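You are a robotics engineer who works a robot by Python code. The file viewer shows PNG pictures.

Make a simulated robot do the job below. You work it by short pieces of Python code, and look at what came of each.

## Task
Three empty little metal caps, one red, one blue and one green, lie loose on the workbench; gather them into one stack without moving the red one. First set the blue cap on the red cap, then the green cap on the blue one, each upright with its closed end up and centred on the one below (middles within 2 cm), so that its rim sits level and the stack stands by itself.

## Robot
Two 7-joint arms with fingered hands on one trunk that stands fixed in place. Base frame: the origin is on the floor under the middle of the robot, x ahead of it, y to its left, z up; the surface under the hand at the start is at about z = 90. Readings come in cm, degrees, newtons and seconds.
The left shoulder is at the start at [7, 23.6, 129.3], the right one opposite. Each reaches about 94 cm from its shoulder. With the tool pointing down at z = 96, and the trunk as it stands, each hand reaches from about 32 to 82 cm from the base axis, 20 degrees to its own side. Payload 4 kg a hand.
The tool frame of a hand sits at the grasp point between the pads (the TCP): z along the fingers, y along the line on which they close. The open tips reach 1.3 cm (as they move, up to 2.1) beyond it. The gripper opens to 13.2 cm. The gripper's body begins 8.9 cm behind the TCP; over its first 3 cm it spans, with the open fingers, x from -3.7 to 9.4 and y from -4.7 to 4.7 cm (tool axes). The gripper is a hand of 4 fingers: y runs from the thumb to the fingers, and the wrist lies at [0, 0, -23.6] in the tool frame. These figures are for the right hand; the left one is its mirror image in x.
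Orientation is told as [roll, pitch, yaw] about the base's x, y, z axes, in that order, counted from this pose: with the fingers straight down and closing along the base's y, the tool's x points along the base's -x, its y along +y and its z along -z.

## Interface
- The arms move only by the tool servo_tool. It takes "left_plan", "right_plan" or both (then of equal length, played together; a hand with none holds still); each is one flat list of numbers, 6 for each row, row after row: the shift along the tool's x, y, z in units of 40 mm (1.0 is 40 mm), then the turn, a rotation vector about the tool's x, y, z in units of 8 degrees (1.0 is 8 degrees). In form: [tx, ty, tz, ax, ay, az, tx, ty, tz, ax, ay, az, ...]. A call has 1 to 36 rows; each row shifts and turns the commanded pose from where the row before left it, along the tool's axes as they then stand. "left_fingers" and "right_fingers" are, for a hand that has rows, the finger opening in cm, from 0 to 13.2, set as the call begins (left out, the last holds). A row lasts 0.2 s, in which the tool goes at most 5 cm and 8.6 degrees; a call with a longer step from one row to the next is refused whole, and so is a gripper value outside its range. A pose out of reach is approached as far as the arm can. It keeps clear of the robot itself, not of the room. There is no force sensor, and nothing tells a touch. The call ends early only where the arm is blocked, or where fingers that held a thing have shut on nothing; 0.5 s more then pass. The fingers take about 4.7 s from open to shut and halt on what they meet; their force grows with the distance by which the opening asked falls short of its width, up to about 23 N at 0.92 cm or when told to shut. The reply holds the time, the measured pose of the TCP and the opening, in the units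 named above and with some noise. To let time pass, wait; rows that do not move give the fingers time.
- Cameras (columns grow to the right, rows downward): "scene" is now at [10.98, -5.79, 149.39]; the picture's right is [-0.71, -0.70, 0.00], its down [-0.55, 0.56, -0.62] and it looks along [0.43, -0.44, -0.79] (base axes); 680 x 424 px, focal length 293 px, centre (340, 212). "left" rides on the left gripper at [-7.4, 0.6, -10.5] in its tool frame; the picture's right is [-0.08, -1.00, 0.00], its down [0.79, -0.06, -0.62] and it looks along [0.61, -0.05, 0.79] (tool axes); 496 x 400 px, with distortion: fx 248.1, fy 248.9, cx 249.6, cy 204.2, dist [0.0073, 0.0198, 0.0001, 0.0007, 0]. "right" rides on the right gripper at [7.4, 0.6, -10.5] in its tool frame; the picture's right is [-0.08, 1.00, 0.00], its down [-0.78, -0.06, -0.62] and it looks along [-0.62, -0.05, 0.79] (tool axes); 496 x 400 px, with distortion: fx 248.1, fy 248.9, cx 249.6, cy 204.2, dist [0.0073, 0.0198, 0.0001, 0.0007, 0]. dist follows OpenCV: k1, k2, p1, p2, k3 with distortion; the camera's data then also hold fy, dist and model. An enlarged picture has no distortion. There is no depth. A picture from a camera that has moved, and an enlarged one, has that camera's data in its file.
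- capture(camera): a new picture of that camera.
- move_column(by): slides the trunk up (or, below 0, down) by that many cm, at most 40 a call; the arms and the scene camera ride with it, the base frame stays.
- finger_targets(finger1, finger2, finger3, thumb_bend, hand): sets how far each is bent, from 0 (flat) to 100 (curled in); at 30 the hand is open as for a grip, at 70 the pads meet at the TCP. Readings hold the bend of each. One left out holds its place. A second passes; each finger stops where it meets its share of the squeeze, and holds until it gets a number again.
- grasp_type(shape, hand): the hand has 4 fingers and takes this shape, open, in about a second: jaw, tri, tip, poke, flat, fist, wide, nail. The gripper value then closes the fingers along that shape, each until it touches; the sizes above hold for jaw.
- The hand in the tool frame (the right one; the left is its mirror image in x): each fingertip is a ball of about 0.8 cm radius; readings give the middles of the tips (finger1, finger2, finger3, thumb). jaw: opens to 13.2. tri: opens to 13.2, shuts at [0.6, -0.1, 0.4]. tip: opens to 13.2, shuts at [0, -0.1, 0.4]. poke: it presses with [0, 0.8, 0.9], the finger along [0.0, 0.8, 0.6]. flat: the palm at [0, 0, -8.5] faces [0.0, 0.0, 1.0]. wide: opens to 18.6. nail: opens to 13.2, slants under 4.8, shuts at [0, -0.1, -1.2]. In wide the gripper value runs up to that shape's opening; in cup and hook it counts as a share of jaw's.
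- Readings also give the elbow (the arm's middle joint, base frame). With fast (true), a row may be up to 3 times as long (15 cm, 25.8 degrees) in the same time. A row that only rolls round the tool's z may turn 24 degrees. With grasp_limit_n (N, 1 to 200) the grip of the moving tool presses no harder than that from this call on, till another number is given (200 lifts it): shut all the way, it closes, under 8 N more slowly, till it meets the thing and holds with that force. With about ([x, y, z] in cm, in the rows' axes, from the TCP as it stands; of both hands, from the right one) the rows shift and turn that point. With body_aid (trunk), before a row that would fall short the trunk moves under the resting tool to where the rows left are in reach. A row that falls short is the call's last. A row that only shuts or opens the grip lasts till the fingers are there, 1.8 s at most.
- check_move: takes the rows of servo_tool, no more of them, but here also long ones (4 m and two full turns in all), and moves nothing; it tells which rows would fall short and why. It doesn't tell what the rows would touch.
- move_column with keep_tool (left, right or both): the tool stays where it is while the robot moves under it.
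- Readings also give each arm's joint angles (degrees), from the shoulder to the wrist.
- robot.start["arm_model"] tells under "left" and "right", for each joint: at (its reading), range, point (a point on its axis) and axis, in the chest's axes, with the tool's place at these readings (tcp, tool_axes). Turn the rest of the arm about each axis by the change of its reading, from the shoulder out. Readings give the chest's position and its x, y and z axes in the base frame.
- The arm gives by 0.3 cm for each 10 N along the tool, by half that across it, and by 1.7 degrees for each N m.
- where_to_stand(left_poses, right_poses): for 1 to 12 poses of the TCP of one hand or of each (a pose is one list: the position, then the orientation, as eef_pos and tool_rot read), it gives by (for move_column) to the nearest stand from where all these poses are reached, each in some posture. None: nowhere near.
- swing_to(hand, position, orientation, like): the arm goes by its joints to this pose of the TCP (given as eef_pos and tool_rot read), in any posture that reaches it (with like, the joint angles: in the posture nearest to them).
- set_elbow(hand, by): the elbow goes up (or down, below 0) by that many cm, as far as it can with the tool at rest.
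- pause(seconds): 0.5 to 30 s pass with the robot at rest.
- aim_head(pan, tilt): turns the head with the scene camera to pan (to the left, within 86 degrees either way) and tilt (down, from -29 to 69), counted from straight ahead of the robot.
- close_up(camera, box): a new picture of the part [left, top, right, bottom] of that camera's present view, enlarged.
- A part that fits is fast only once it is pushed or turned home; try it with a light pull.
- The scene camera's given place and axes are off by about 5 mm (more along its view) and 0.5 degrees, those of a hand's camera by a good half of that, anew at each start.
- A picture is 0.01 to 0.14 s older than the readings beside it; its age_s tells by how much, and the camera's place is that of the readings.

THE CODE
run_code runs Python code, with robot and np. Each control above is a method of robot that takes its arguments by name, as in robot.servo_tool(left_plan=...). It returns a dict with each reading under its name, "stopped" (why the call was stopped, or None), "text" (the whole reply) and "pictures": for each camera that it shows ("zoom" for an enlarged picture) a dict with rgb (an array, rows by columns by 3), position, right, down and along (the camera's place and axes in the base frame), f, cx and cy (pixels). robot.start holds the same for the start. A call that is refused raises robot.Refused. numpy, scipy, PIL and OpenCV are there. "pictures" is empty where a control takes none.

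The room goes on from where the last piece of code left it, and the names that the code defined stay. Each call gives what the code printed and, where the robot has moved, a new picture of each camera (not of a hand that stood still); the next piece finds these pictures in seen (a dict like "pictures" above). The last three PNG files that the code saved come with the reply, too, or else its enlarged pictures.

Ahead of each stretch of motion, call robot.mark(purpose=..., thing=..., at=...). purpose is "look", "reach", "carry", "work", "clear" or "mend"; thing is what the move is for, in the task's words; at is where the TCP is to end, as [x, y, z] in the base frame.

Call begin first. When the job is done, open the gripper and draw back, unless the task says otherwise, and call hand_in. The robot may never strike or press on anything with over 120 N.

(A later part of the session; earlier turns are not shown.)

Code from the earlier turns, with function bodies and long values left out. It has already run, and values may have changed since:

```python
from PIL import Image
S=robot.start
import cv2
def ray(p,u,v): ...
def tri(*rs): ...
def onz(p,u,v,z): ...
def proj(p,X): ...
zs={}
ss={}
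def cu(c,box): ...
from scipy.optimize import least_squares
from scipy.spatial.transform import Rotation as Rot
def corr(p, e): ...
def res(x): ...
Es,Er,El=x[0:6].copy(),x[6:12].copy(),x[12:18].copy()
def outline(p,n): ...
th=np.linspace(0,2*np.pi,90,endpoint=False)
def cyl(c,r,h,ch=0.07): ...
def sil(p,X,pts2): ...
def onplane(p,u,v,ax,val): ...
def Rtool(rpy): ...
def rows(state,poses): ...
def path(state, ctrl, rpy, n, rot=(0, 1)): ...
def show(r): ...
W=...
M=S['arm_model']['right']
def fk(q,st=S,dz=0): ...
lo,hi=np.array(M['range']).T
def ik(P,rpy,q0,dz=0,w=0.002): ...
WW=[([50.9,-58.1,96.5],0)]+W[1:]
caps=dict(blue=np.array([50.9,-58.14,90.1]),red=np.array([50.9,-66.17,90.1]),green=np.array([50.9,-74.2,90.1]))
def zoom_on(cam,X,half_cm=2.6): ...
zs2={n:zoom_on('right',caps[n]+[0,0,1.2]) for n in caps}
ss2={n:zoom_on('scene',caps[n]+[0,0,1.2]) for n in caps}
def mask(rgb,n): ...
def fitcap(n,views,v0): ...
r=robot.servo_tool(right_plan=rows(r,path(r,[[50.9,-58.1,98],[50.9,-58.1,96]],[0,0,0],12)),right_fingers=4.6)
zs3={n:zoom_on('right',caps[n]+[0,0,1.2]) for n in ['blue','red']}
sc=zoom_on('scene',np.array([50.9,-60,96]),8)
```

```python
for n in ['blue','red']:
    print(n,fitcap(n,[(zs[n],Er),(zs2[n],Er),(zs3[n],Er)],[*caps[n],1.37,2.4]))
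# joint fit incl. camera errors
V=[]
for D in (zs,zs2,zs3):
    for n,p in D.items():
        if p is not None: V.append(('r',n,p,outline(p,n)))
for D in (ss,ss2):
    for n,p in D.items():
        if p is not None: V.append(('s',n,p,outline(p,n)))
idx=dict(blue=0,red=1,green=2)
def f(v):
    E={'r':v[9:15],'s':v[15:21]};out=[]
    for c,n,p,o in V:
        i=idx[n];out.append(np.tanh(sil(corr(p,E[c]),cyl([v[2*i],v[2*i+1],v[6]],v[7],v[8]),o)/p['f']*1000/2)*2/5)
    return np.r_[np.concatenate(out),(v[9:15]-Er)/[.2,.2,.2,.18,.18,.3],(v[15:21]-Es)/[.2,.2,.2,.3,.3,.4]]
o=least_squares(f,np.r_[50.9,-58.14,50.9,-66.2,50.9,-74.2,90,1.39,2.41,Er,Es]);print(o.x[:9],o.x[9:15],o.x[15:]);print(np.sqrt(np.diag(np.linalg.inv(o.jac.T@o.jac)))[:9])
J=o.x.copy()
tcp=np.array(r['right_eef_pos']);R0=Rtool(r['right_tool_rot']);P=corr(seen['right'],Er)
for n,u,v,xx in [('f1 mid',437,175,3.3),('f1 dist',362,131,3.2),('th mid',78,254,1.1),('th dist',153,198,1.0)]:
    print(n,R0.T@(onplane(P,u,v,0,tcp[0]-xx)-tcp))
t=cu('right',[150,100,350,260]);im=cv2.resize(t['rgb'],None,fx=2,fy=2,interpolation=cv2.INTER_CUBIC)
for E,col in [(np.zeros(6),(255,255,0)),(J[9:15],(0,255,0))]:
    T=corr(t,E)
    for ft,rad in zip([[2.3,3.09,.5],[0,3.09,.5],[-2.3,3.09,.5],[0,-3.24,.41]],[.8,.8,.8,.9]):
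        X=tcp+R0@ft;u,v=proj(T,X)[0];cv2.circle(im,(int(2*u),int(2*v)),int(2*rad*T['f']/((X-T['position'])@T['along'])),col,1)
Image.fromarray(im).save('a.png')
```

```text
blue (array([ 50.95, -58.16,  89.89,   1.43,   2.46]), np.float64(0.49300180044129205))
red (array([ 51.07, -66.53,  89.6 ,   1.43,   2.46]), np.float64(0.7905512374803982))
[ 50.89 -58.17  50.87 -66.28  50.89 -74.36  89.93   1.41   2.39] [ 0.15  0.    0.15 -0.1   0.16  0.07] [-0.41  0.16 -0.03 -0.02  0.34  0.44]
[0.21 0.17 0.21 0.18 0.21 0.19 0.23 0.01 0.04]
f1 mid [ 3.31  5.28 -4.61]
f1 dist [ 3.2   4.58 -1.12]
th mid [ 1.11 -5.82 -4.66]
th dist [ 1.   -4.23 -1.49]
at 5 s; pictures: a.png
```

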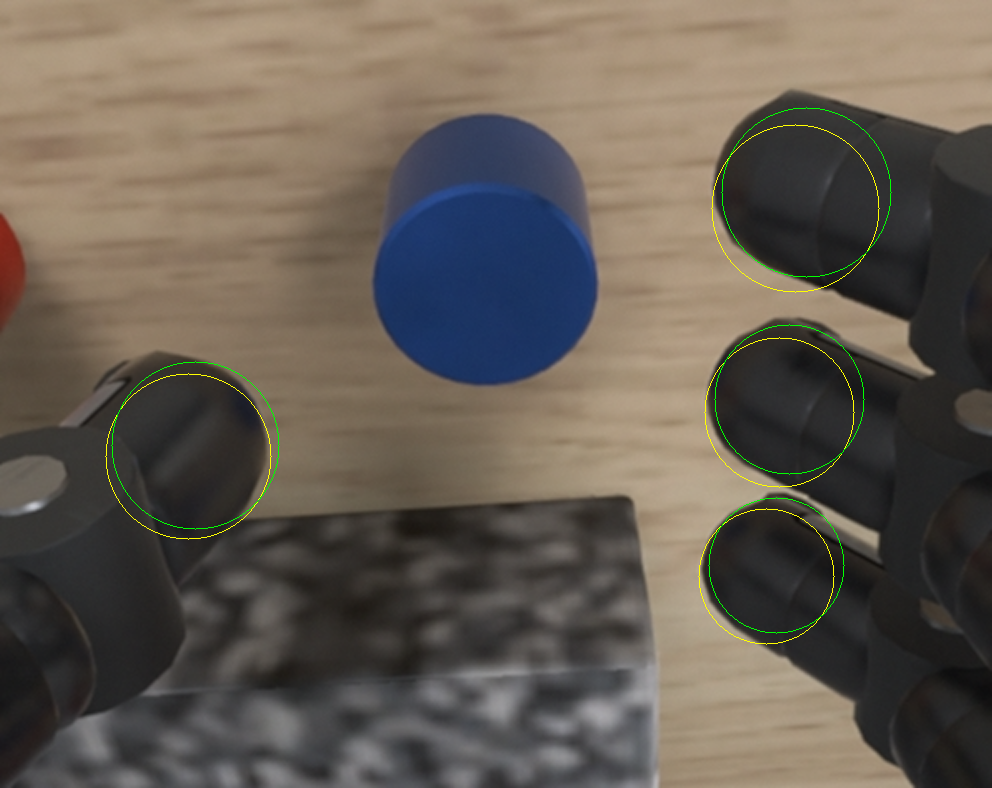

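```python
Er2,Es2=J[9:15].copy(),J[15:21].copy()
robot.mark(purpose='reach',thing='blue cap',at=[50.9,-58.1,91.85])
r=robot.servo_tool(right_plan=rows(r,path(r,[[50.9,-58.1,91.85]],[0,0,0],5)));show(r)
p0=zoom_on('right',np.array([50.9,-58.17,91.2]),3.2)
def fitpos(n,views,v0,fixz=None):
    O=[(corr(p,E),outline(p,n)) for p,E in views]
    f=lambda v:np.concatenate([sil(p,cyl([v[0],v[1],v[2] if fixz is None else fixz],1.41,2.4),o)/p['f']*1000 for p,o in O])
    o=least_squares(f,v0,loss='cauchy');return o.x,np.median(abs(o.fun))
c,e=fitpos('blue',[(p0,Er2)],[50.9,-58.17,89.95]);print(c,e)
if np.linalg.norm(c[:2]-np.array(r['right_eef_pos'][:2]))<0.35:
    r=robot.servo_tool(right_plan=[0]*6,right_fingers=2.1,grasp_limit_n=6);show(r)
p1=zoom_on('right',np.array([50.9,-58.17,91.2]),3.2);sc=zoom_on('scene',np.array([50.9,-60,92]),6)
Image.fromarray(np.hstack([p0['rgb'],p1['rgb']])).save('a.png');Image.fromarray(sc['rgb']).save('b.png')
```

```text
{'stopped': None, 'time': 6.7, 'right_eef_pos': [50.86, -58.12, 91.89], 'right_tool_rot': [0.1, 0.2, 0.0], 'right_gripper_width': 4.56, 'right_bend': [56.0, 56.0, 56.0, 56.0], 'right_fingertips': [[2.3, 3.1, 0.41], [-0.04, 3.04, 0.57], [-2.28, 3.13, 0.52], [0.0, -3.26, 0.46]], 'right_joint angles': [-38.5, 128.8, 8.7, 80.9, -57.9, 34.5, 17.7], 'right_elbow': [23.2, -50.16, 132.96], 'chest position': [0.35, -0.25, 117.26]}
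[ 50.87 -58.2   90.25] 0.4421903211775223
{'stopped': None, 'time': 8.4, 'right_eef_pos': [50.88, -58.11, 91.93], 'right_tool_rot': [0.0, 0.1, 0.0], 'right_gripper_width': 2.5, 'right_bend': [64.0, 62.0, 64.0, 63.0], 'right_fingertips': [[2.31, 1.8, 0.58], [0.0, 2.05, 0.54], [-2.31, 1.83, 0.5], [-0.03, -2.04, 0.27]], 'right_joint angles': [-38.4, 128.7, 8.7, 80.9, -57.8, 34.5, 17.7], 'right_elbow': [23.2, -50.16, 132.96], 'chest position': [0.35, -0.24, 117.26]}
at 8 s; pictures: scene, right, a.png, b.png
```

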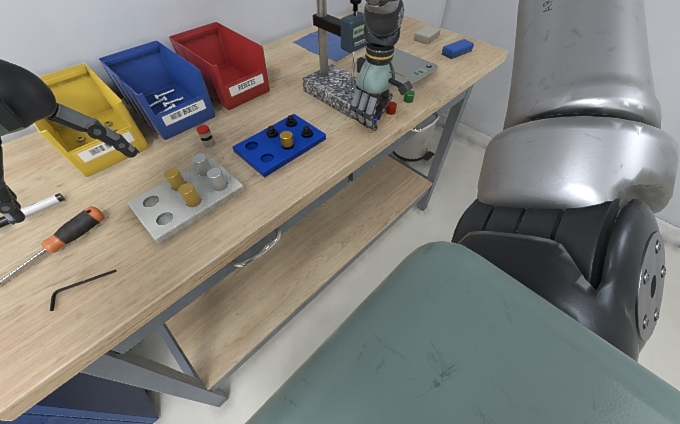

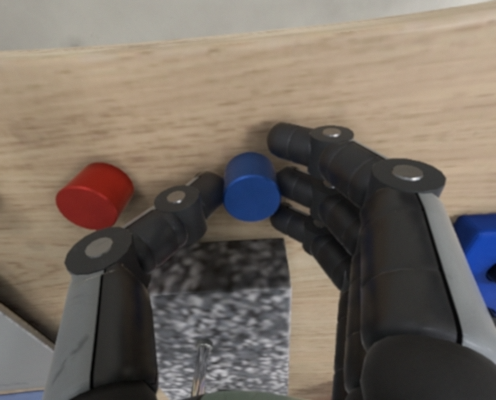

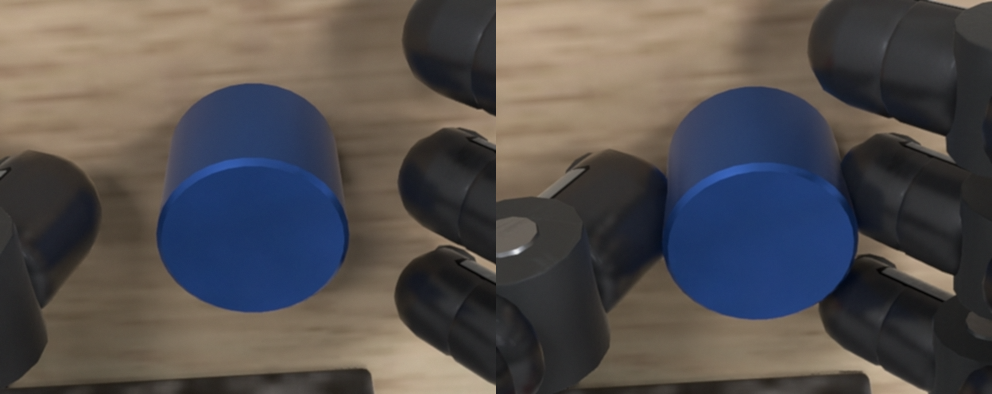

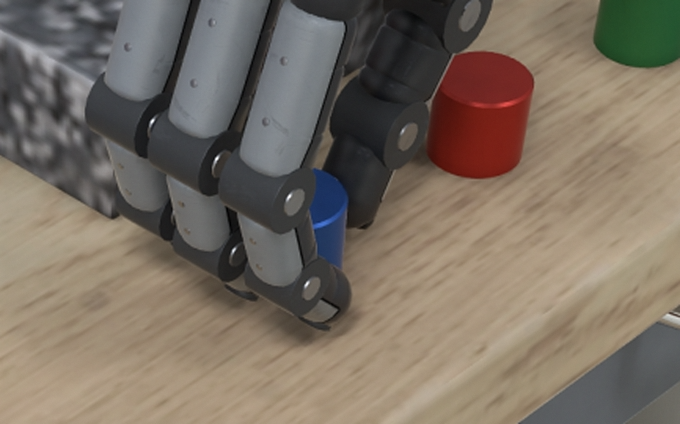

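```python
zg=r['right_eef_pos'][2]
print('in hand',fitpos('blue',[(p1,Er2)],[50.9,-58.17,89.95]))
pr=zoom_on('right',caps['red']+[0,0,1.2]);print('red',fitpos('red',[(pr,Er2)],[50.9,-66.2,90]),fitpos('red',[(pr,Er2)],[50.9,-66.2,90],90.05))
robot.mark(purpose='carry',thing='blue cap',at=[50.9,-66.27,94.3])
r=robot.servo_tool(right_plan=rows(r,path(r,[[50.9,-58.1,97.5],[50.9,-60,97],[50.9,-66.27,98],[50.9,-66.27,95.3]],[0,0,0],11)));show(r)
p2=zoom_on('right',np.array([50.9,-66.25,93]),3.8);sc2=zoom_on('scene',np.array([50.9,-66.2,93]),5)
Image.fromarray(cv2.resize(p2['rgb'],None,fx=2,fy=2,interpolation=cv2.INTER_CUBIC)).save('a.png');Image.fromarray(sc2['rgb']).save('b.png')
print('in hand',fitpos('blue',[(p2,Er2)],[50.9,-66.2,93.4]))
```

```text
in hand (array([ 50.88, -58.09,  90.4 ]), np.float64(1.1047203152885348))
red (array([ 50.93, -66.38,  90.22]), np.float64(0.5216513351528733)) (array([ 51.06, -66.56,  90.  ]), np.float64(1.4955670344467253))
{'stopped': None, 'time': 11.0, 'right_eef_pos': [50.88, -66.24, 95.07], 'right_tool_rot': [0.0, -0.2, 0.0], 'right_gripper_width': 2.36, 'right_bend': [65.0, 62.0, 65.0, 63.0], 'right_fingertips': [[2.26, 1.65, 0.38], [0.0, 2.05, 0.54], [-2.29, 1.56, 0.38], [-0.03, -2.04, 0.27]], 'right_joint angles': [-42.5, 131.8, 2.1, 63.4, -57.0, 46.9, 5.9], 'right_elbow': [25.03, -49.56, 132.26], 'chest position': [0.36, -0.26, 117.26]}
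in hand (array([ 50.93, -66.33,  93.71]), np.float64(1.803398664611488))
at 11 s; pictures: scene, right, a.png, b.png
```

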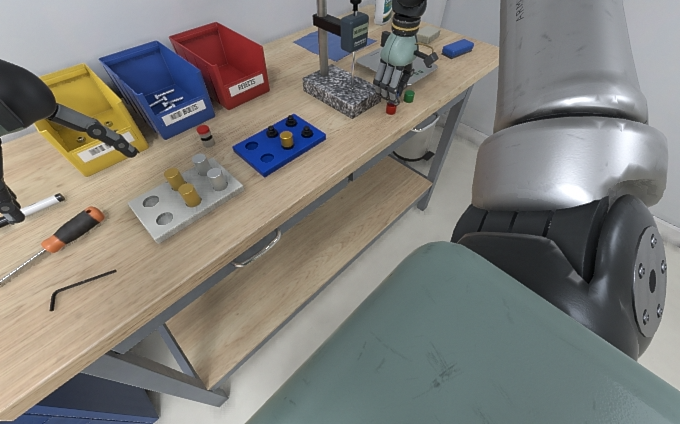

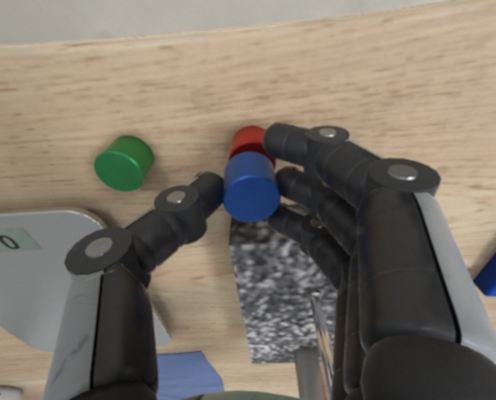

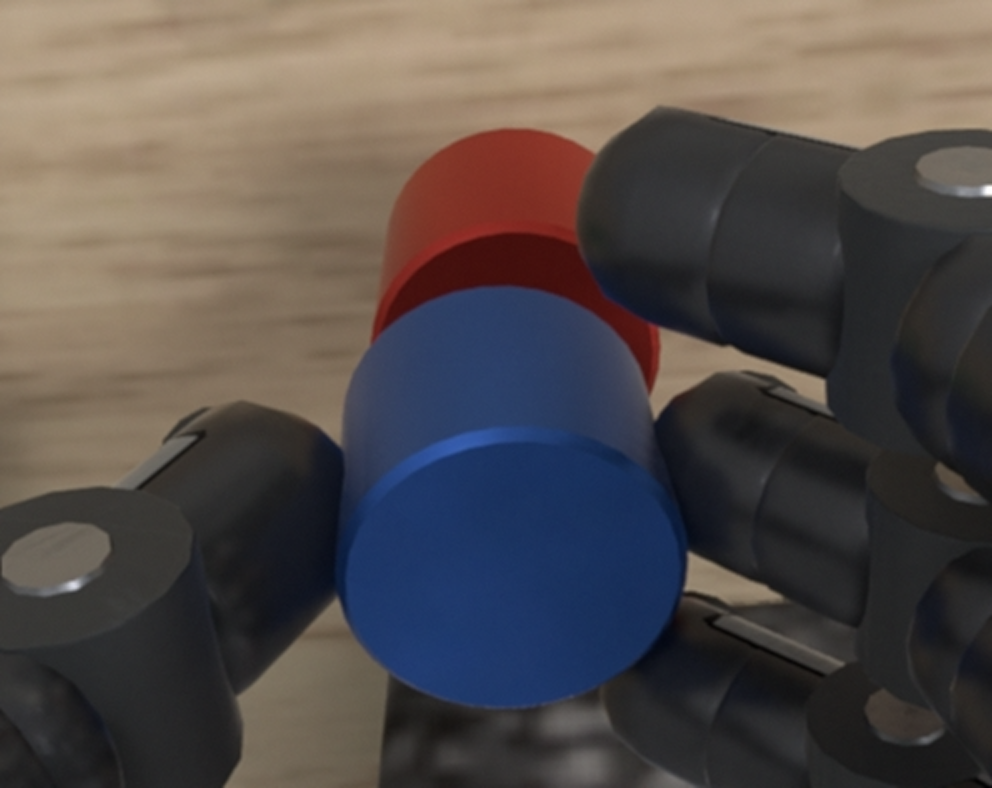

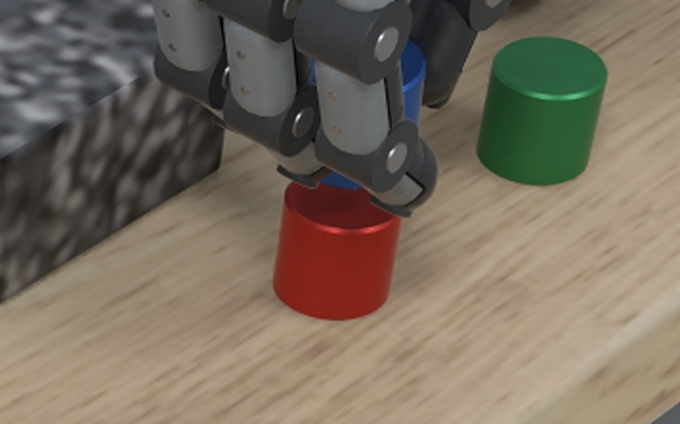

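```python
P2=corr(p2,Er2)
def ring(c,r): return np.stack([c[0]+r*np.cos(th),c[1]+r*np.sin(th),np.full_like(th,c[2])],1)
redpts=np.array([[372,335],[380,280],[388,225],[405,185],[440,150],[480,133],[520,128],[560,135],[590,150],[661,350],[658,325]])/2
redtop=np.array([[382,325],[400,290],[440,254],[480,237],[520,232],[560,238]])/2
f=lambda v:np.r_[sil(P2,cyl(v,1.41,2.4),redpts),sil(P2,ring(v+[0,0,2.4],1.33),redtop)]
o=least_squares(f,np.array([50.9,-66.2,90.2]));print('red',o.x,o.fun)
for z in [90.0,90.2]:
    o=least_squares(lambda v:f(np.r_[v,z]),np.array([50.9,-66.2]));print('red',z,o.x,np.std(o.fun))
def fitpose(n,p,v0):
    ol=outline(p,n)
    def g(v):
        X=cyl([0,0,0],1.41,2.4)@Rot.from_rotvec([v[3],v[4],0],degrees=True).as_matrix().T+v[:3]
        return sil(p,X,ol)
    o=least_squares(g,np.r_[v0,0,0],loss='cauchy');return o.x,np.median(abs(o.fun))
print('blue now',fitpose('blue',P2,[50.9,-66.3,93.6]));print('blue before',fitpose('blue',corr(p0,Er2),[50.9,-58.2,90.2]));print('blue gripped',fitpose('blue',corr(p1,Er2),[50.9,-58.2,90.2]))
pg=zoom_on('right',caps['green']+[0,0,1.2]);print('green',fitpos('green',[(pg,Er2)],[50.9,-74.2,90]))
print(p2['position'],p1['position'],p0['position'])
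```

```text
red [ 50.83 -66.17  90.29] [ 0.17 -0.02 -0.08 -0.2  -0.14 -0.54 -0.25 -0.    0.05  0.23 -0.04  0.62
  0.09 -0.21  0.09  0.36  0.41]
red 90.0 [ 50.95 -66.18] 0.7563856942834448
red 90.2 [ 50.87 -66.17] 0.343226471025383
blue now (array([ 50.95, -66.38,  93.63,  -3.28,   2.58]), np.float64(0.5515453347987034))
blue before (array([ 50.87, -58.19,  90.24,   0.16,   0.17]), np.float64(0.3709782432692066))
blue gripped (array([ 50.88, -58.15,  90.38,  -2.67,   1.21]), np.float64(0.3488858732717972))
green (array([ 50.87, -74.31,  90.19]), np.float64(0.2957707616419828))
[ 43.5  -65.65 105.57] [ 43.49 -57.51 102.34] [ 43.48 -57.52 102.31]
at 11 s; pictures: 073_zoom.png
```

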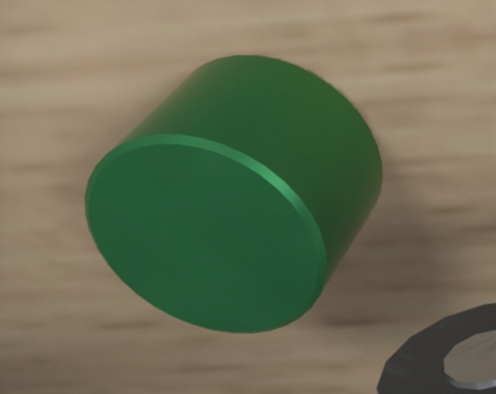

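```python
robot.mark(purpose='carry',thing='blue cap',at=[50.71,-66.11,94.14])
r=robot.servo_tool(right_plan=rows(r,path(r,[[50.71,-66.11,94.7],[50.71,-66.11,94.13]],[3.0,-2.4,0],4,rot=(0,.8))));show(r)
p3=zoom_on('right',np.array([50.9,-66.25,93]),3.8);sc3=zoom_on('scene',np.array([50.9,-66.2,93]),5)
Image.fromarray(cv2.resize(p3['rgb'],None,fx=2,fy=2,interpolation=cv2.INTER_CUBIC)).save('a.png');Image.fromarray(sc3['rgb']).save('b.png')
print('blue now',fitpose('blue',corr(p3,Er2),[50.85,-66.2,92.7]))
```

```text
{'stopped': None, 'time': 12.1, 'right_eef_pos': [50.78, -66.03, 94.21], 'right_tool_rot': [3.1, -2.5, -0.1], 'right_gripper_width': 2.36, 'right_bend': [65.0, 62.0, 65.0, 63.0], 'right_fingertips': [[2.26, 1.65, 0.38], [0.0, 2.05, 0.54], [-2.29, 1.56, 0.38], [-0.03, -2.04, 0.27]], 'right_joint angles': [-41.5, 128.8, 2.8, 63.8, -55.5, 47.3, 5.4], 'right_elbow': [23.74, -50.58, 131.51], 'chest position': [0.34, -0.27, 117.26]}
blue now (array([ 50.77, -66.02,  92.77,   0.21,   1.27]), np.float64(0.7348455387005686))
at 12 s; pictures: scene, right, a.png, b.png
```

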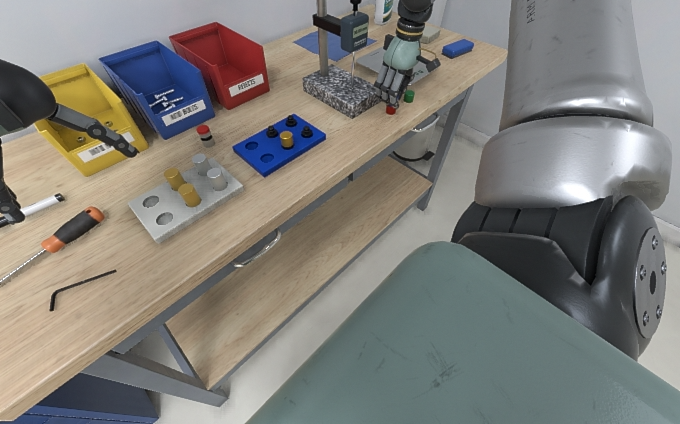

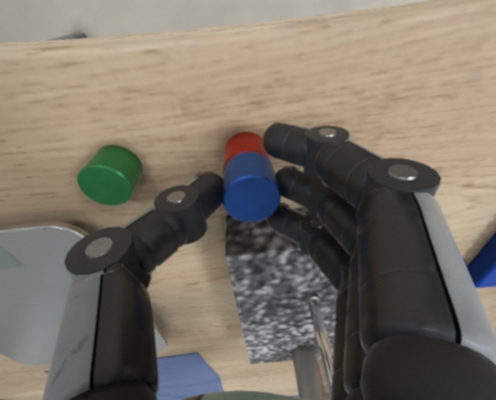

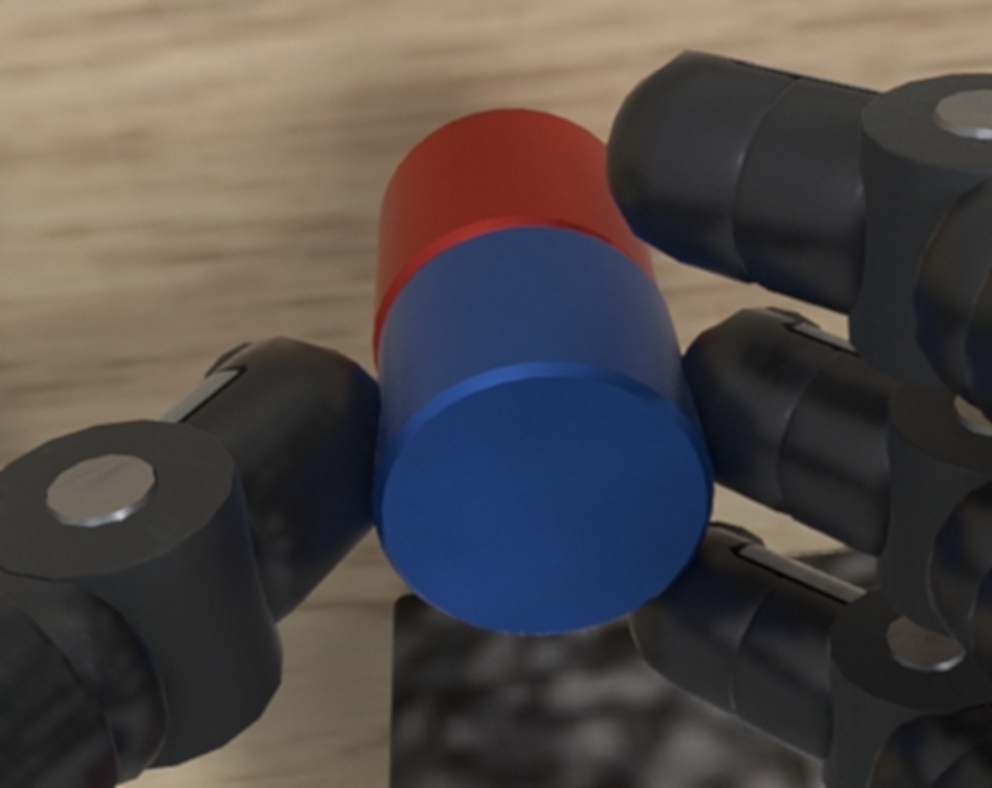

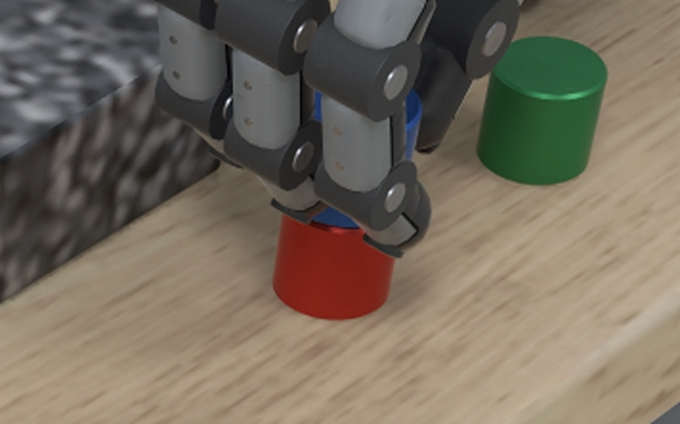

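```python
p4=cu('right',[215,122,290,182]);P4=corr(p4,Er2)
Image.fromarray(cv2.resize(p4['rgb'],None,fx=2,fy=2,interpolation=cv2.INTER_CUBIC)).save('a.png')
sc4=zoom_on('scene',np.array([50.9,-66.2,92.8]),2.5);Image.fromarray(sc4['rgb']).save('b.png')
P3=corr(p3,Er2)
redpts=np.array([[374,345],[377,280],[380,215],[395,170],[430,133],[470,114],[510,108],[550,113],[590,131],[654,272]])/2
o=least_squares(lambda v:sil(P3,cyl(v,1.41,2.4),redpts),np.array([50.9,-66.2,90.2]));print('red',o.x,o.fun)
o=least_squares(lambda v:sil(P3,cyl([*v,90.25],1.41,2.4),redpts),np.array([50.9,-66.2]));print('red',o.x,o.fun)
```

```text
red [ 50.73 -66.07  90.32] [ 0.06 -0.14 -0.09  0.22  0.14 -0.12 -0.19 -0.08  0.25 -0.05]
red [ 50.76 -66.08] [ 0.26  0.02  0.03  0.22  0.06 -0.21 -0.26 -0.1   0.34  0.33]
at 12 s; pictures: a.png, b.png
```

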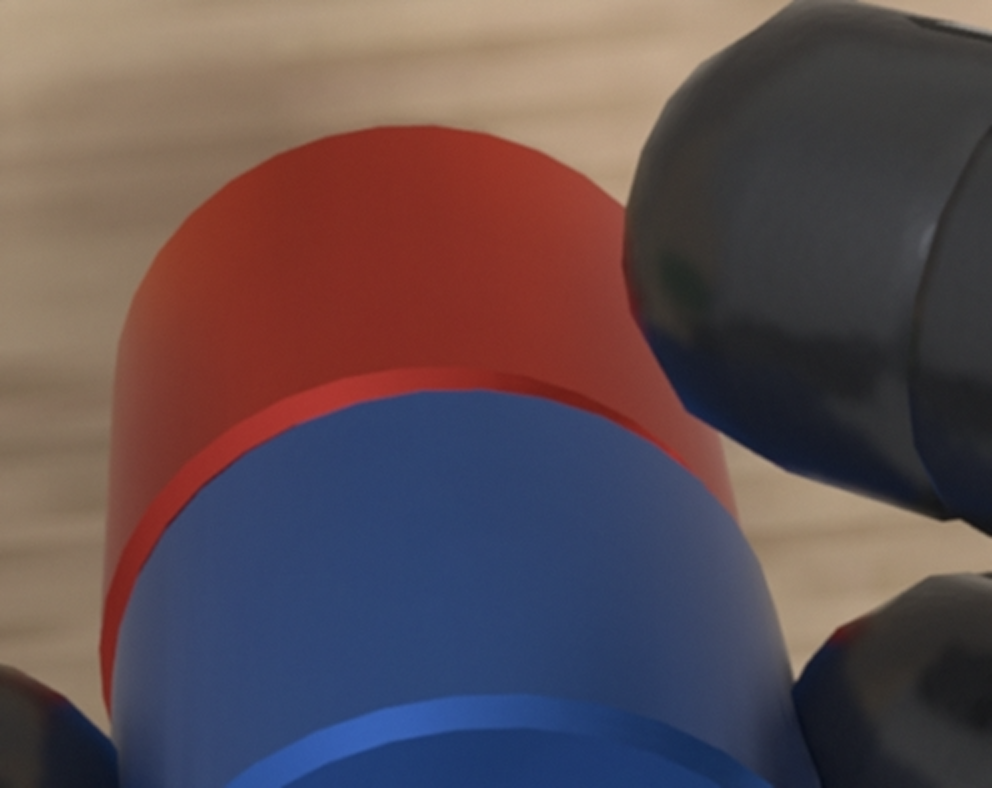

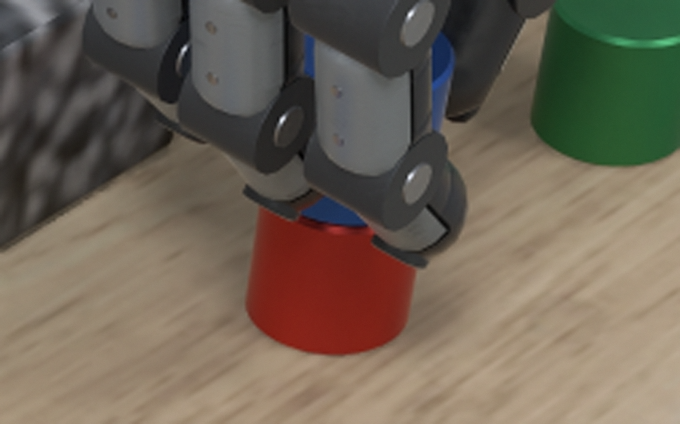

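```python
robot.mark(purpose='clear',thing='blue cap',at=[50.75,-66.1,94.1])
r=robot.servo_tool(right_plan=[0,-0.04/4,0.08/4,0,0,0]+[0]*18,right_fingers=4.4);show(r)
p5=zoom_on('right',np.array([50.9,-66.25,93]),3.8);sc5=zoom_on('scene',np.array([50.9,-66.2,93]),5)
Image.fromarray(cv2.resize(p5['rgb'],None,fx=2,fy=2,interpolation=cv2.INTER_CUBIC)).save('a.png');Image.fromarray(sc5['rgb']).save('b.png')
print('blue now',fitpose('blue',corr(p5,Er2),[50.85,-66.2,92.7]))
```

```text
{'stopped': None, 'time': 14.3, 'right_eef_pos': [50.77, -66.0, 94.17], 'right_tool_rot': [3.1, -2.5, -0.1], 'right_gripper_width': 4.42, 'right_bend': [57.0, 56.0, 57.0, 57.0], 'right_fingertips': [[2.28, 3.02, 0.52], [0.01, 2.99, 0.56], [-2.41, 3.04, 0.55], [0.03, -3.1, 0.27]], 'right_joint angles': [-41.5, 128.8, 2.9, 63.9, -55.5, 47.2, 5.5], 'right_elbow': [23.89, -50.53, 131.65], 'chest position': [0.35, -0.26, 117.26]}
blue now (array([ 50.73, -65.98,  92.77,   0.59,  -0.72]), np.float64(0.5095457264828269))
at 14 s; pictures: scene, right, a.png, b.png
```

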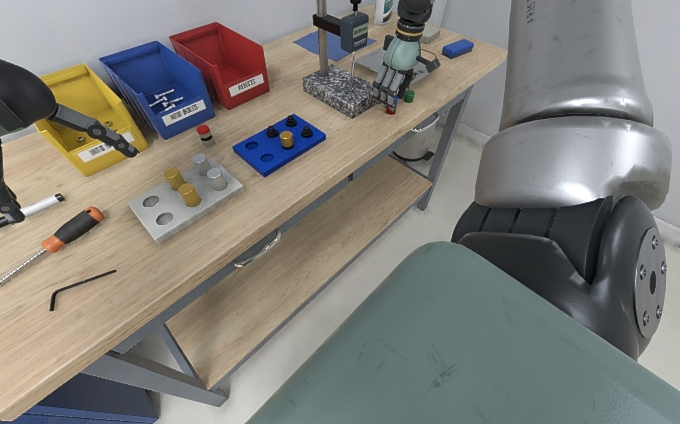

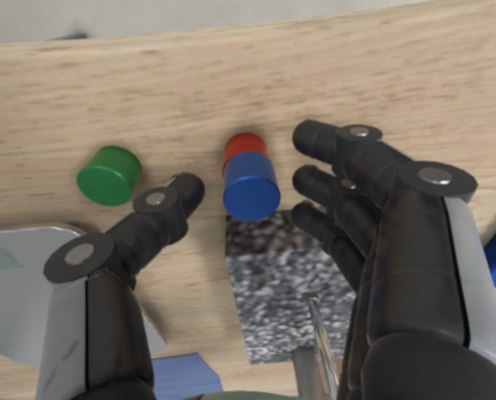

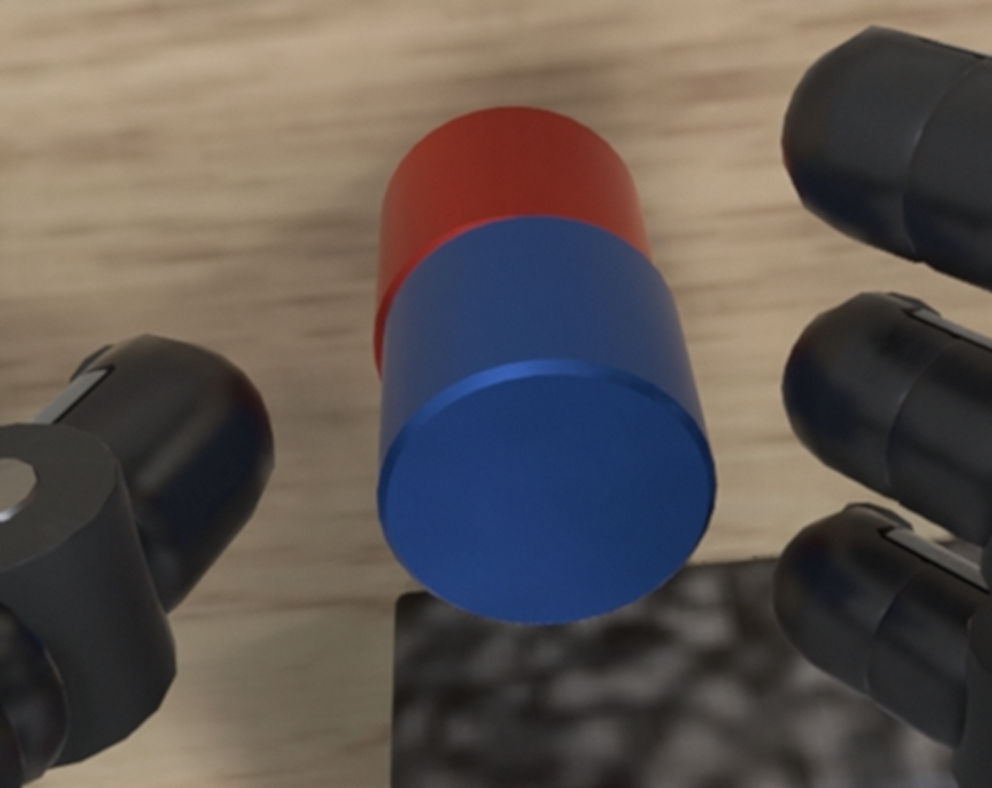

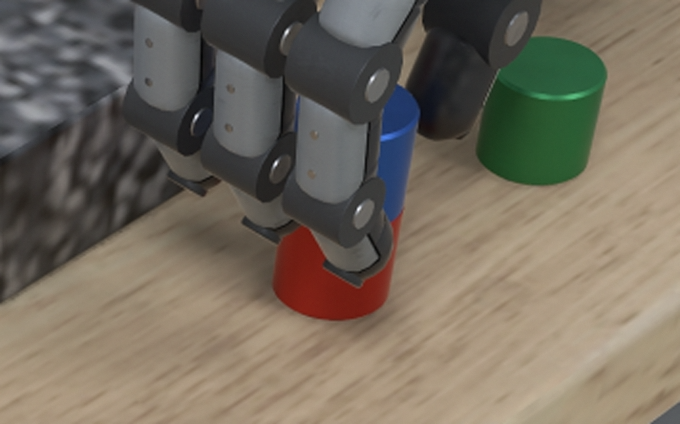

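```python
pg=zoom_on('right',caps['green']+[0,0,1.2]);print('green',fitpos('green',[(pg,Er2)],[50.9,-74.2,90]))
def handpts(tip=3.02):
    out=[]
    ch=[([x,3.7,-9],[x,5.3,-4.6],1.15) for x in(-2.3,0,2.3)]+[([x,5.3,-4.6],[x,4.55,-1.15],1.05) for x in(-2.3,0,2.3)]+[([x,4.55,-1.15],[x,tip,.55],.95) for x in(-2.3,0,2.3)]
    ch+=[([0,-5.8,-4.6],[0,-4.2,-1.5],1.2),([0,-4.2,-1.5],[0,-tip-.1,.35],1.0)]
    for a_,b_,rad in ch:
        for s in np.linspace(0,1,6): out.append([*(np.array(a_)*(1-s)+np.array(b_)*s),rad])
    return np.array(out)
def clear(poses,c,top):
    H=handpts();o=[]
    for P,R in poses:
        X=P+H[:,:3]@R.T
        dr=np.maximum(np.linalg.norm(X[:,:2]-c,axis=1)-1.41,0);dz=np.maximum(X[:,2]-top,0)
        o.append((np.hypot(dr,dz)-H[:,3]).min())
    return np.array(o)
ori=[4,-1,0];G=[50.85,-74.27]
p_=r['right_eef_pos']
pp=path(r,[[p_[0],p_[1],99],[p_[0],p_[1],100],[50.8,-70,100],[*G,100],[*G,98],[*G,95.3]],ori,13)
print(np.array([p for p,_ in pp]).T,clear(pp,[50.78,-66.08],95.15))
dn=[(np.array([*G,z]),Rtool(ori)) for z in (94.5,93.5,92.5,91.95)];print(clear(dn,[50.78,-66.08],95.15))
print(robot.check_move(right_plan=rows(r,pp+dn))['text'])
```

```text
green (array([ 50.77, -74.22,  90.26]), np.float64(0.34714212664201083))
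[[ 50.77  50.77  50.77  50.77  50.78  50.79  50.81  50.83  50.84  50.85
   50.85  50.85  50.85]
 [-66.   -66.   -66.04 -66.25 -67.1  -68.65 -70.37 -72.03 -73.38 -74.08
  -74.25 -74.27 -74.27]
 [ 94.42  95.13  96.2   97.54  98.83  99.46  99.54  99.22  98.46  97.31
   96.26  95.55  95.3 ]] [0.61 0.61 0.73 1.54 2.42 2.99 3.08 3.06 3.15 2.96 2.4  1.93 1.78]
[1.41 1.23 1.08 1.  ]
every row is in reach
right fingertips at the last pose, as now bent (base frame): [[48.6, -71.4, 91.6], [50.9, -71.4, 91.5], [53.2, -71.4, 91.6], [50.9, -77.5, 91.4]]
at 14 s; pictures: scene, 090_zoom.png
```

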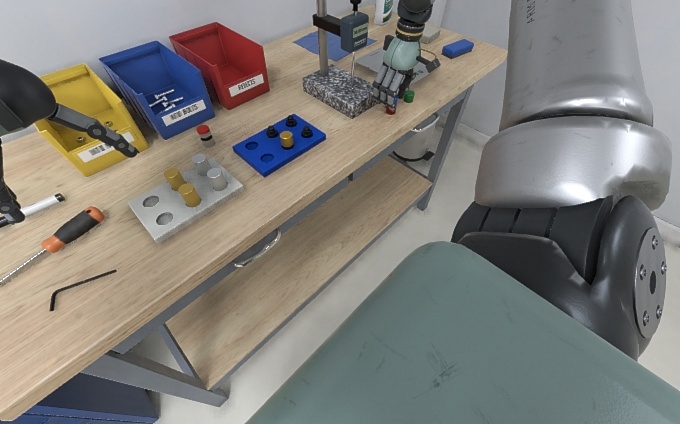

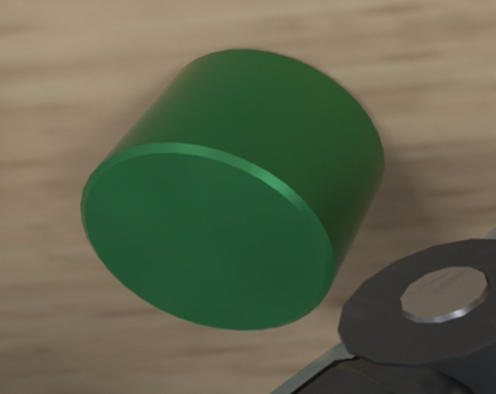

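```python
robot.mark(purpose='reach',thing='green cap',at=[50.85,-74.27,91.95])
r=robot.servo_tool(right_plan=rows(r,pp));show(r)
g0=zoom_on('right',caps['green']+[0,0,1.2],3.2);print('green',fitpos('green',[(g0,Er2)],[50.9,-74.2,90]))
sc=zoom_on('scene',np.array([50.9,-71,94]),7);Image.fromarray(sc['rgb']).save('b.png')
```

```text
{'stopped': None, 'time': 17.4, 'right_eef_pos': [51.03, -74.52, 95.21], 'right_tool_rot': [4.0, -1.0, 0.1], 'right_gripper_width': 4.42, 'right_bend': [57.0, 56.0, 57.0, 57.0], 'right_fingertips': [[2.28, 3.02, 0.52], [0.01, 2.99, 0.56], [-2.41, 3.04, 0.55], [-0.04, -3.26, 0.27]], 'right_joint angles': [-58.9, 133.1, -9.8, 37.6, -34.2, 72.8, 11.0], 'right_elbow': [28.67, -49.35, 126.89], 'chest position': [0.36, -0.28, 117.28]}
green (array([ 50.84, -74.03,  90.27]), np.float64(0.38841083277994226))
at 17 s; pictures: scene, right, b.png
```

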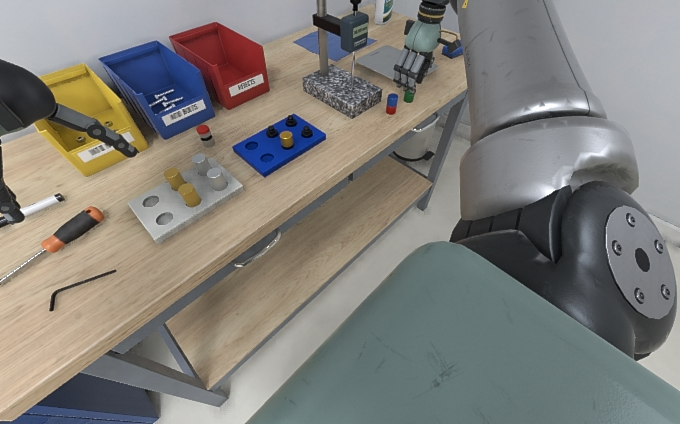

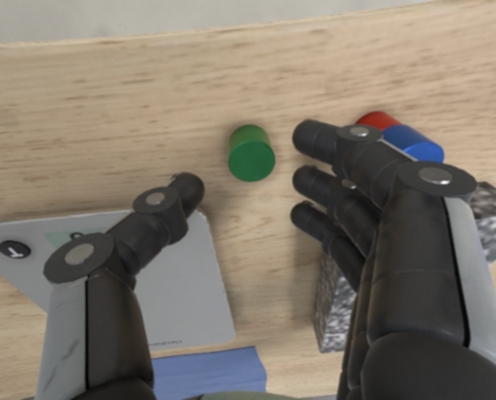

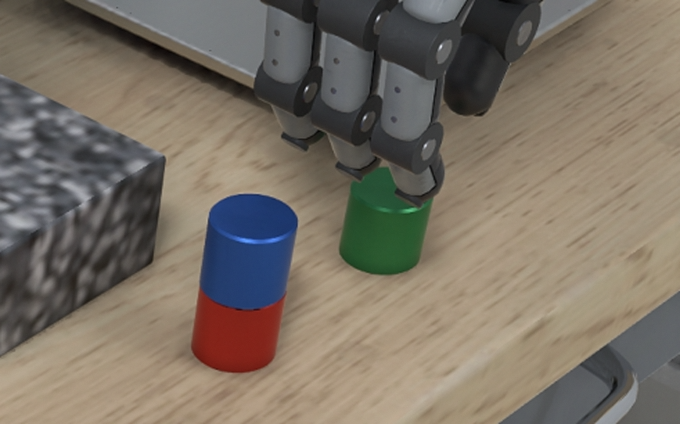

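```python
def now(n=4):
    L=[robot.capture(camera='right') for _ in range(n)]
    st=dict(L[-1])
    if 'right_eef_pos' in st:
        st['right_eef_pos']=list(np.mean([l['right_eef_pos'] for l in L],0));st['right_tool_rot']=list(np.mean([l['right_tool_rot'] for l in L],0))
    return st,L
st,L=now()
for l in L: print(l.get('time'),l.get('right_eef_pos'),l.get('right_tool_rot'),l['pictures']['right']['position'])
def tcp_of(p,rpy): return p['position']-Rtool(rpy)@np.array([7.4,.6,-10.45])
print(tcp_of(g0,r['right_tool_rot']),tcp_of(p0,[0,.1,0]),tcp_of(p5,[3.1,-2.5,-.1]))
g0=zoom_on('right',caps['green']+[0,0,1.2],3.2);print('green',fitpos('green',[(g0,Er2)],[50.9,-74.2,90]),tcp_of(g0,r['right_tool_rot']))
```

```text
None None None [ 43.33 -74.43 105.7 ]
None None None [ 43.33 -74.43 105.7 ]
None None None [ 43.33 -74.43 105.7 ]
None None None [ 43.33 -74.43 105.7 ]
[ 50.91 -74.29  95.36] [ 50.86 -58.12  91.85] [ 50.71 -65.98  94.3 ]
green (array([ 50.84, -74.04,  90.26]), np.float64(0.4597632252874552)) [ 50.91 -74.29  95.36]
at 17 s; pictures: 104_zoom.png
```

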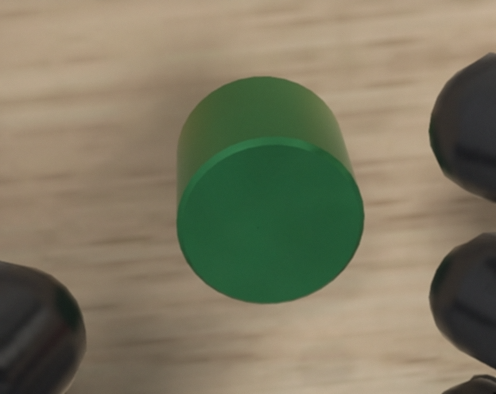

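```python
robot.mark(purpose='reach',thing='green cap',at=[50.9,-74.2,91.9])
st={'right_eef_pos':tcp_of(g0,r['right_tool_rot']),'right_tool_rot':r['right_tool_rot']}
r=robot.servo_tool(right_plan=rows(st,path(st,[[50.84,-74.05,94.3],[50.84,-74.05,91.97]],r['right_tool_rot'],6)));show(r)
g1=zoom_on('right',np.array([50.85,-74.1,91.4]),3.2)
c,e=fitpos('green',[(g1,Er2)],[50.85,-74.1,90.2]);t_=tcp_of(g1,r['right_tool_rot']);print(c,e,t_,c-t_)
if r['stopped'] is None and np.linalg.norm((c-t_)[:2])<0.3 and -2.0<(c-t_)[2]<-1.3:
    r=robot.servo_tool(right_plan=[0]*6,right_fingers=2.1,grasp_limit_n=6);show(r)
g2=zoom_on('right',np.array([50.85,-74.1,91.4]),3.2);sc=zoom_on('scene',np.array([50.9,-71,93]),6)
print(fitpose('green',corr(g2,Er2),c),tcp_of(g2,r['right_tool_rot']))
Image.fromarray(np.hstack([g1['rgb'],g2['rgb']])).save('a.png');Image.fromarray(sc['rgb']).save('b.png')
```

```text
{'stopped': None, 'time': 18.9, 'right_eef_pos': [50.94, -74.28, 91.83], 'right_tool_rot': [4.0, -1.0, 0.2], 'right_gripper_width': 4.42, 'right_bend': [57.0, 56.0, 57.0, 57.0], 'right_fingertips': [[2.28, 3.02, 0.52], [0.01, 2.99, 0.56], [-2.41, 3.04, 0.55], [-0.04, -3.26, 0.27]], 'right_joint angles': [-61.4, 131.6, -6.6, 39.2, -33.0, 68.9, 12.1], 'right_elbow': [28.63, -49.99, 125.44], 'chest position': [0.36, -0.27, 117.27]}
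[ 50.76 -74.12  90.27] 0.5372519591142848 [ 50.77 -74.15  91.93] [-0.02  0.04 -1.66]
{'stopped': None, 'time': 20.6, 'right_eef_pos': [50.94, -74.3, 91.83], 'right_tool_rot': [4.0, -1.0, 0.1], 'right_gripper_width': 2.48, 'right_bend': [64.0, 61.0, 64.0, 63.0], 'right_fingertips': [[2.3, 1.79, 0.41], [-0.05, 2.22, 0.42], [-2.3, 1.81, 0.43], [0.06, -1.96, 0.29]], 'right_joint angles': [-61.4, 131.6, -6.5, 39.2, -33.0, 68.8, 12.1], 'right_elbow': [28.63, -49.99, 125.44], 'chest position': [0.36, -0.28, 117.27]}
(array([ 50.77, -74.17,  90.37,  -1.57,  -0.54]), np.float64(0.3722877802960447)) [ 50.77 -74.18  91.92]
at 21 s; pictures: scene, right, a.png, b.png
```

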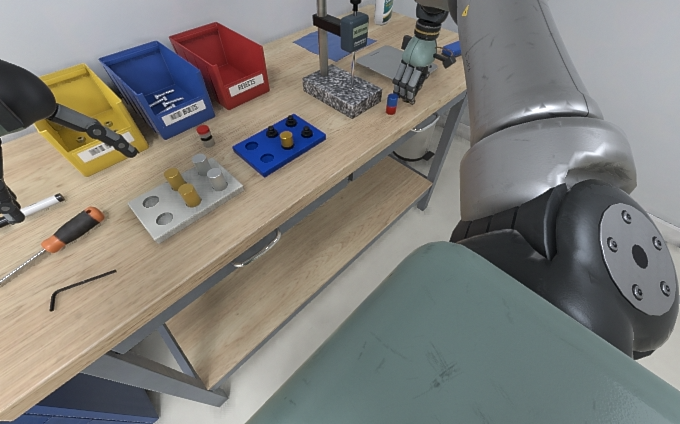

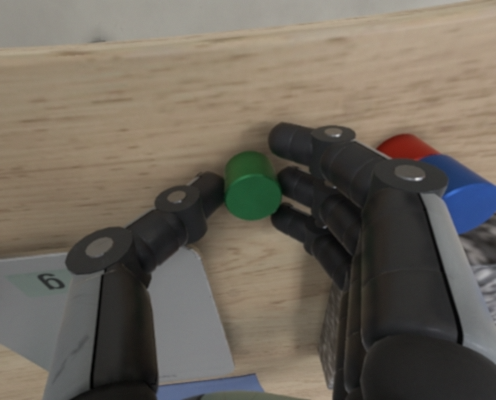

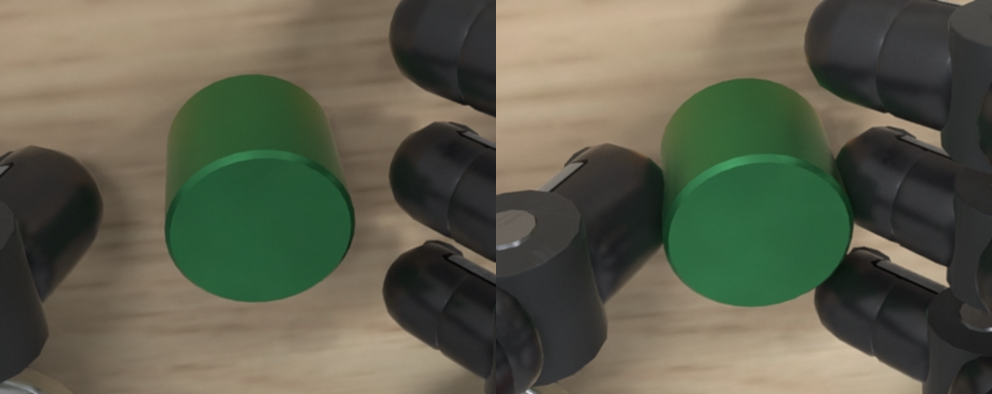

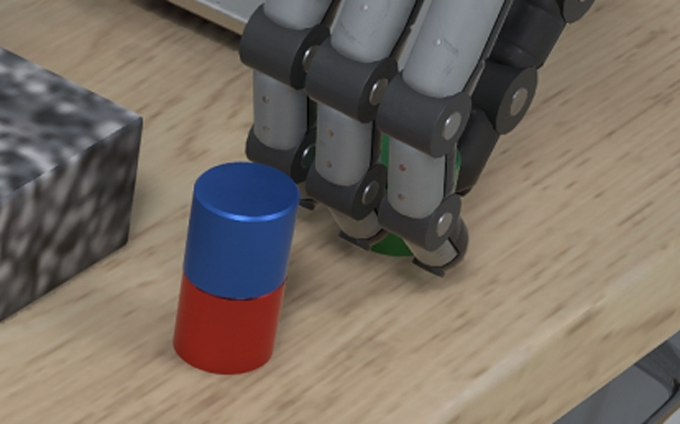

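```python
robot.mark(purpose='carry',thing='green cap',at=[50.75,-66.05,96.7])
st={'right_eef_pos':tcp_of(g2,r['right_tool_rot']),'right_tool_rot':r['right_tool_rot']};p_=st['right_eef_pos']
T=[50.73,-66.06]
pp=path(st,[[p_[0],p_[1],97],[p_[0],p_[1],100],[p_[0],-73,100],[*T,100],[*T,99.5],[*T,97.7]],[5.6,-0.8,0],14,rot=(.2,.9))
cl=clear(pp,[50.75,-66.03],95.15);print(np.array([p for p,_ in pp]).T,cl)
assert cl.min()>0.7
r=robot.servo_tool(right_plan=rows(st,pp));show(r)
g3=zoom_on('right',np.array([50.8,-66.1,95]),4.0);sc=zoom_on('scene',np.array([50.9,-66.2,94.5]),5)
Image.fromarray(cv2.resize(g3['rgb'],None,fx=2,fy=2,interpolation=cv2.INTER_CUBIC)).save('a.png');Image.fromarray(sc['rgb']).save('b.png')
print(fitpose('green',corr(g3,Er2),[50.75,-66.05,96.1]),tcp_of(g3,r['right_tool_rot']))
```

```text
[[ 50.77  50.77  50.77  50.77  50.77  50.77  50.76  50.76  50.75  50.74
   50.73  50.73  50.73  50.73]
 [-74.18 -74.18 -74.17 -74.14 -74.   -73.56 -72.45 -70.93 -69.38 -67.96
  -66.79 -66.15 -66.06 -66.06]
 [ 92.15  92.77  93.72  94.95  96.36  97.85  99.    99.53  99.66  99.55
   99.21  98.54  97.92  97.7 ]] [1.   1.08 1.22 1.52 2.37 2.93 3.11 3.16 3.28 3.18 2.96 2.26 1.71 1.54]
{'stopped': None, 'time': 23.8, 'right_eef_pos': [50.81, -65.99, 97.68], 'right_tool_rot': [5.7, -0.8, 0.2], 'right_gripper_width': 2.33, 'right_bend': [65.0, 62.0, 65.0, 63.0], 'right_fingertips': [[2.29, 1.77, 0.39], [-0.05, 2.22, 0.42], [-2.34, 1.63, 0.43], [0.06, -1.96, 0.29]], 'right_joint angles': [-40.3, 135.9, -9.0, 62.0, -44.4, 60.6, 12.0], 'right_elbow': [25.22, -48.36, 134.08], 'chest position': [0.36, -0.26, 117.28]}
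(array([ 50.88, -65.91,  96.06,   0.95,   1.14]), np.float64(0.49810882938347234)) [ 50.87 -65.98  97.73]
at 24 s; pictures: scene, right, a.png, b.png
```

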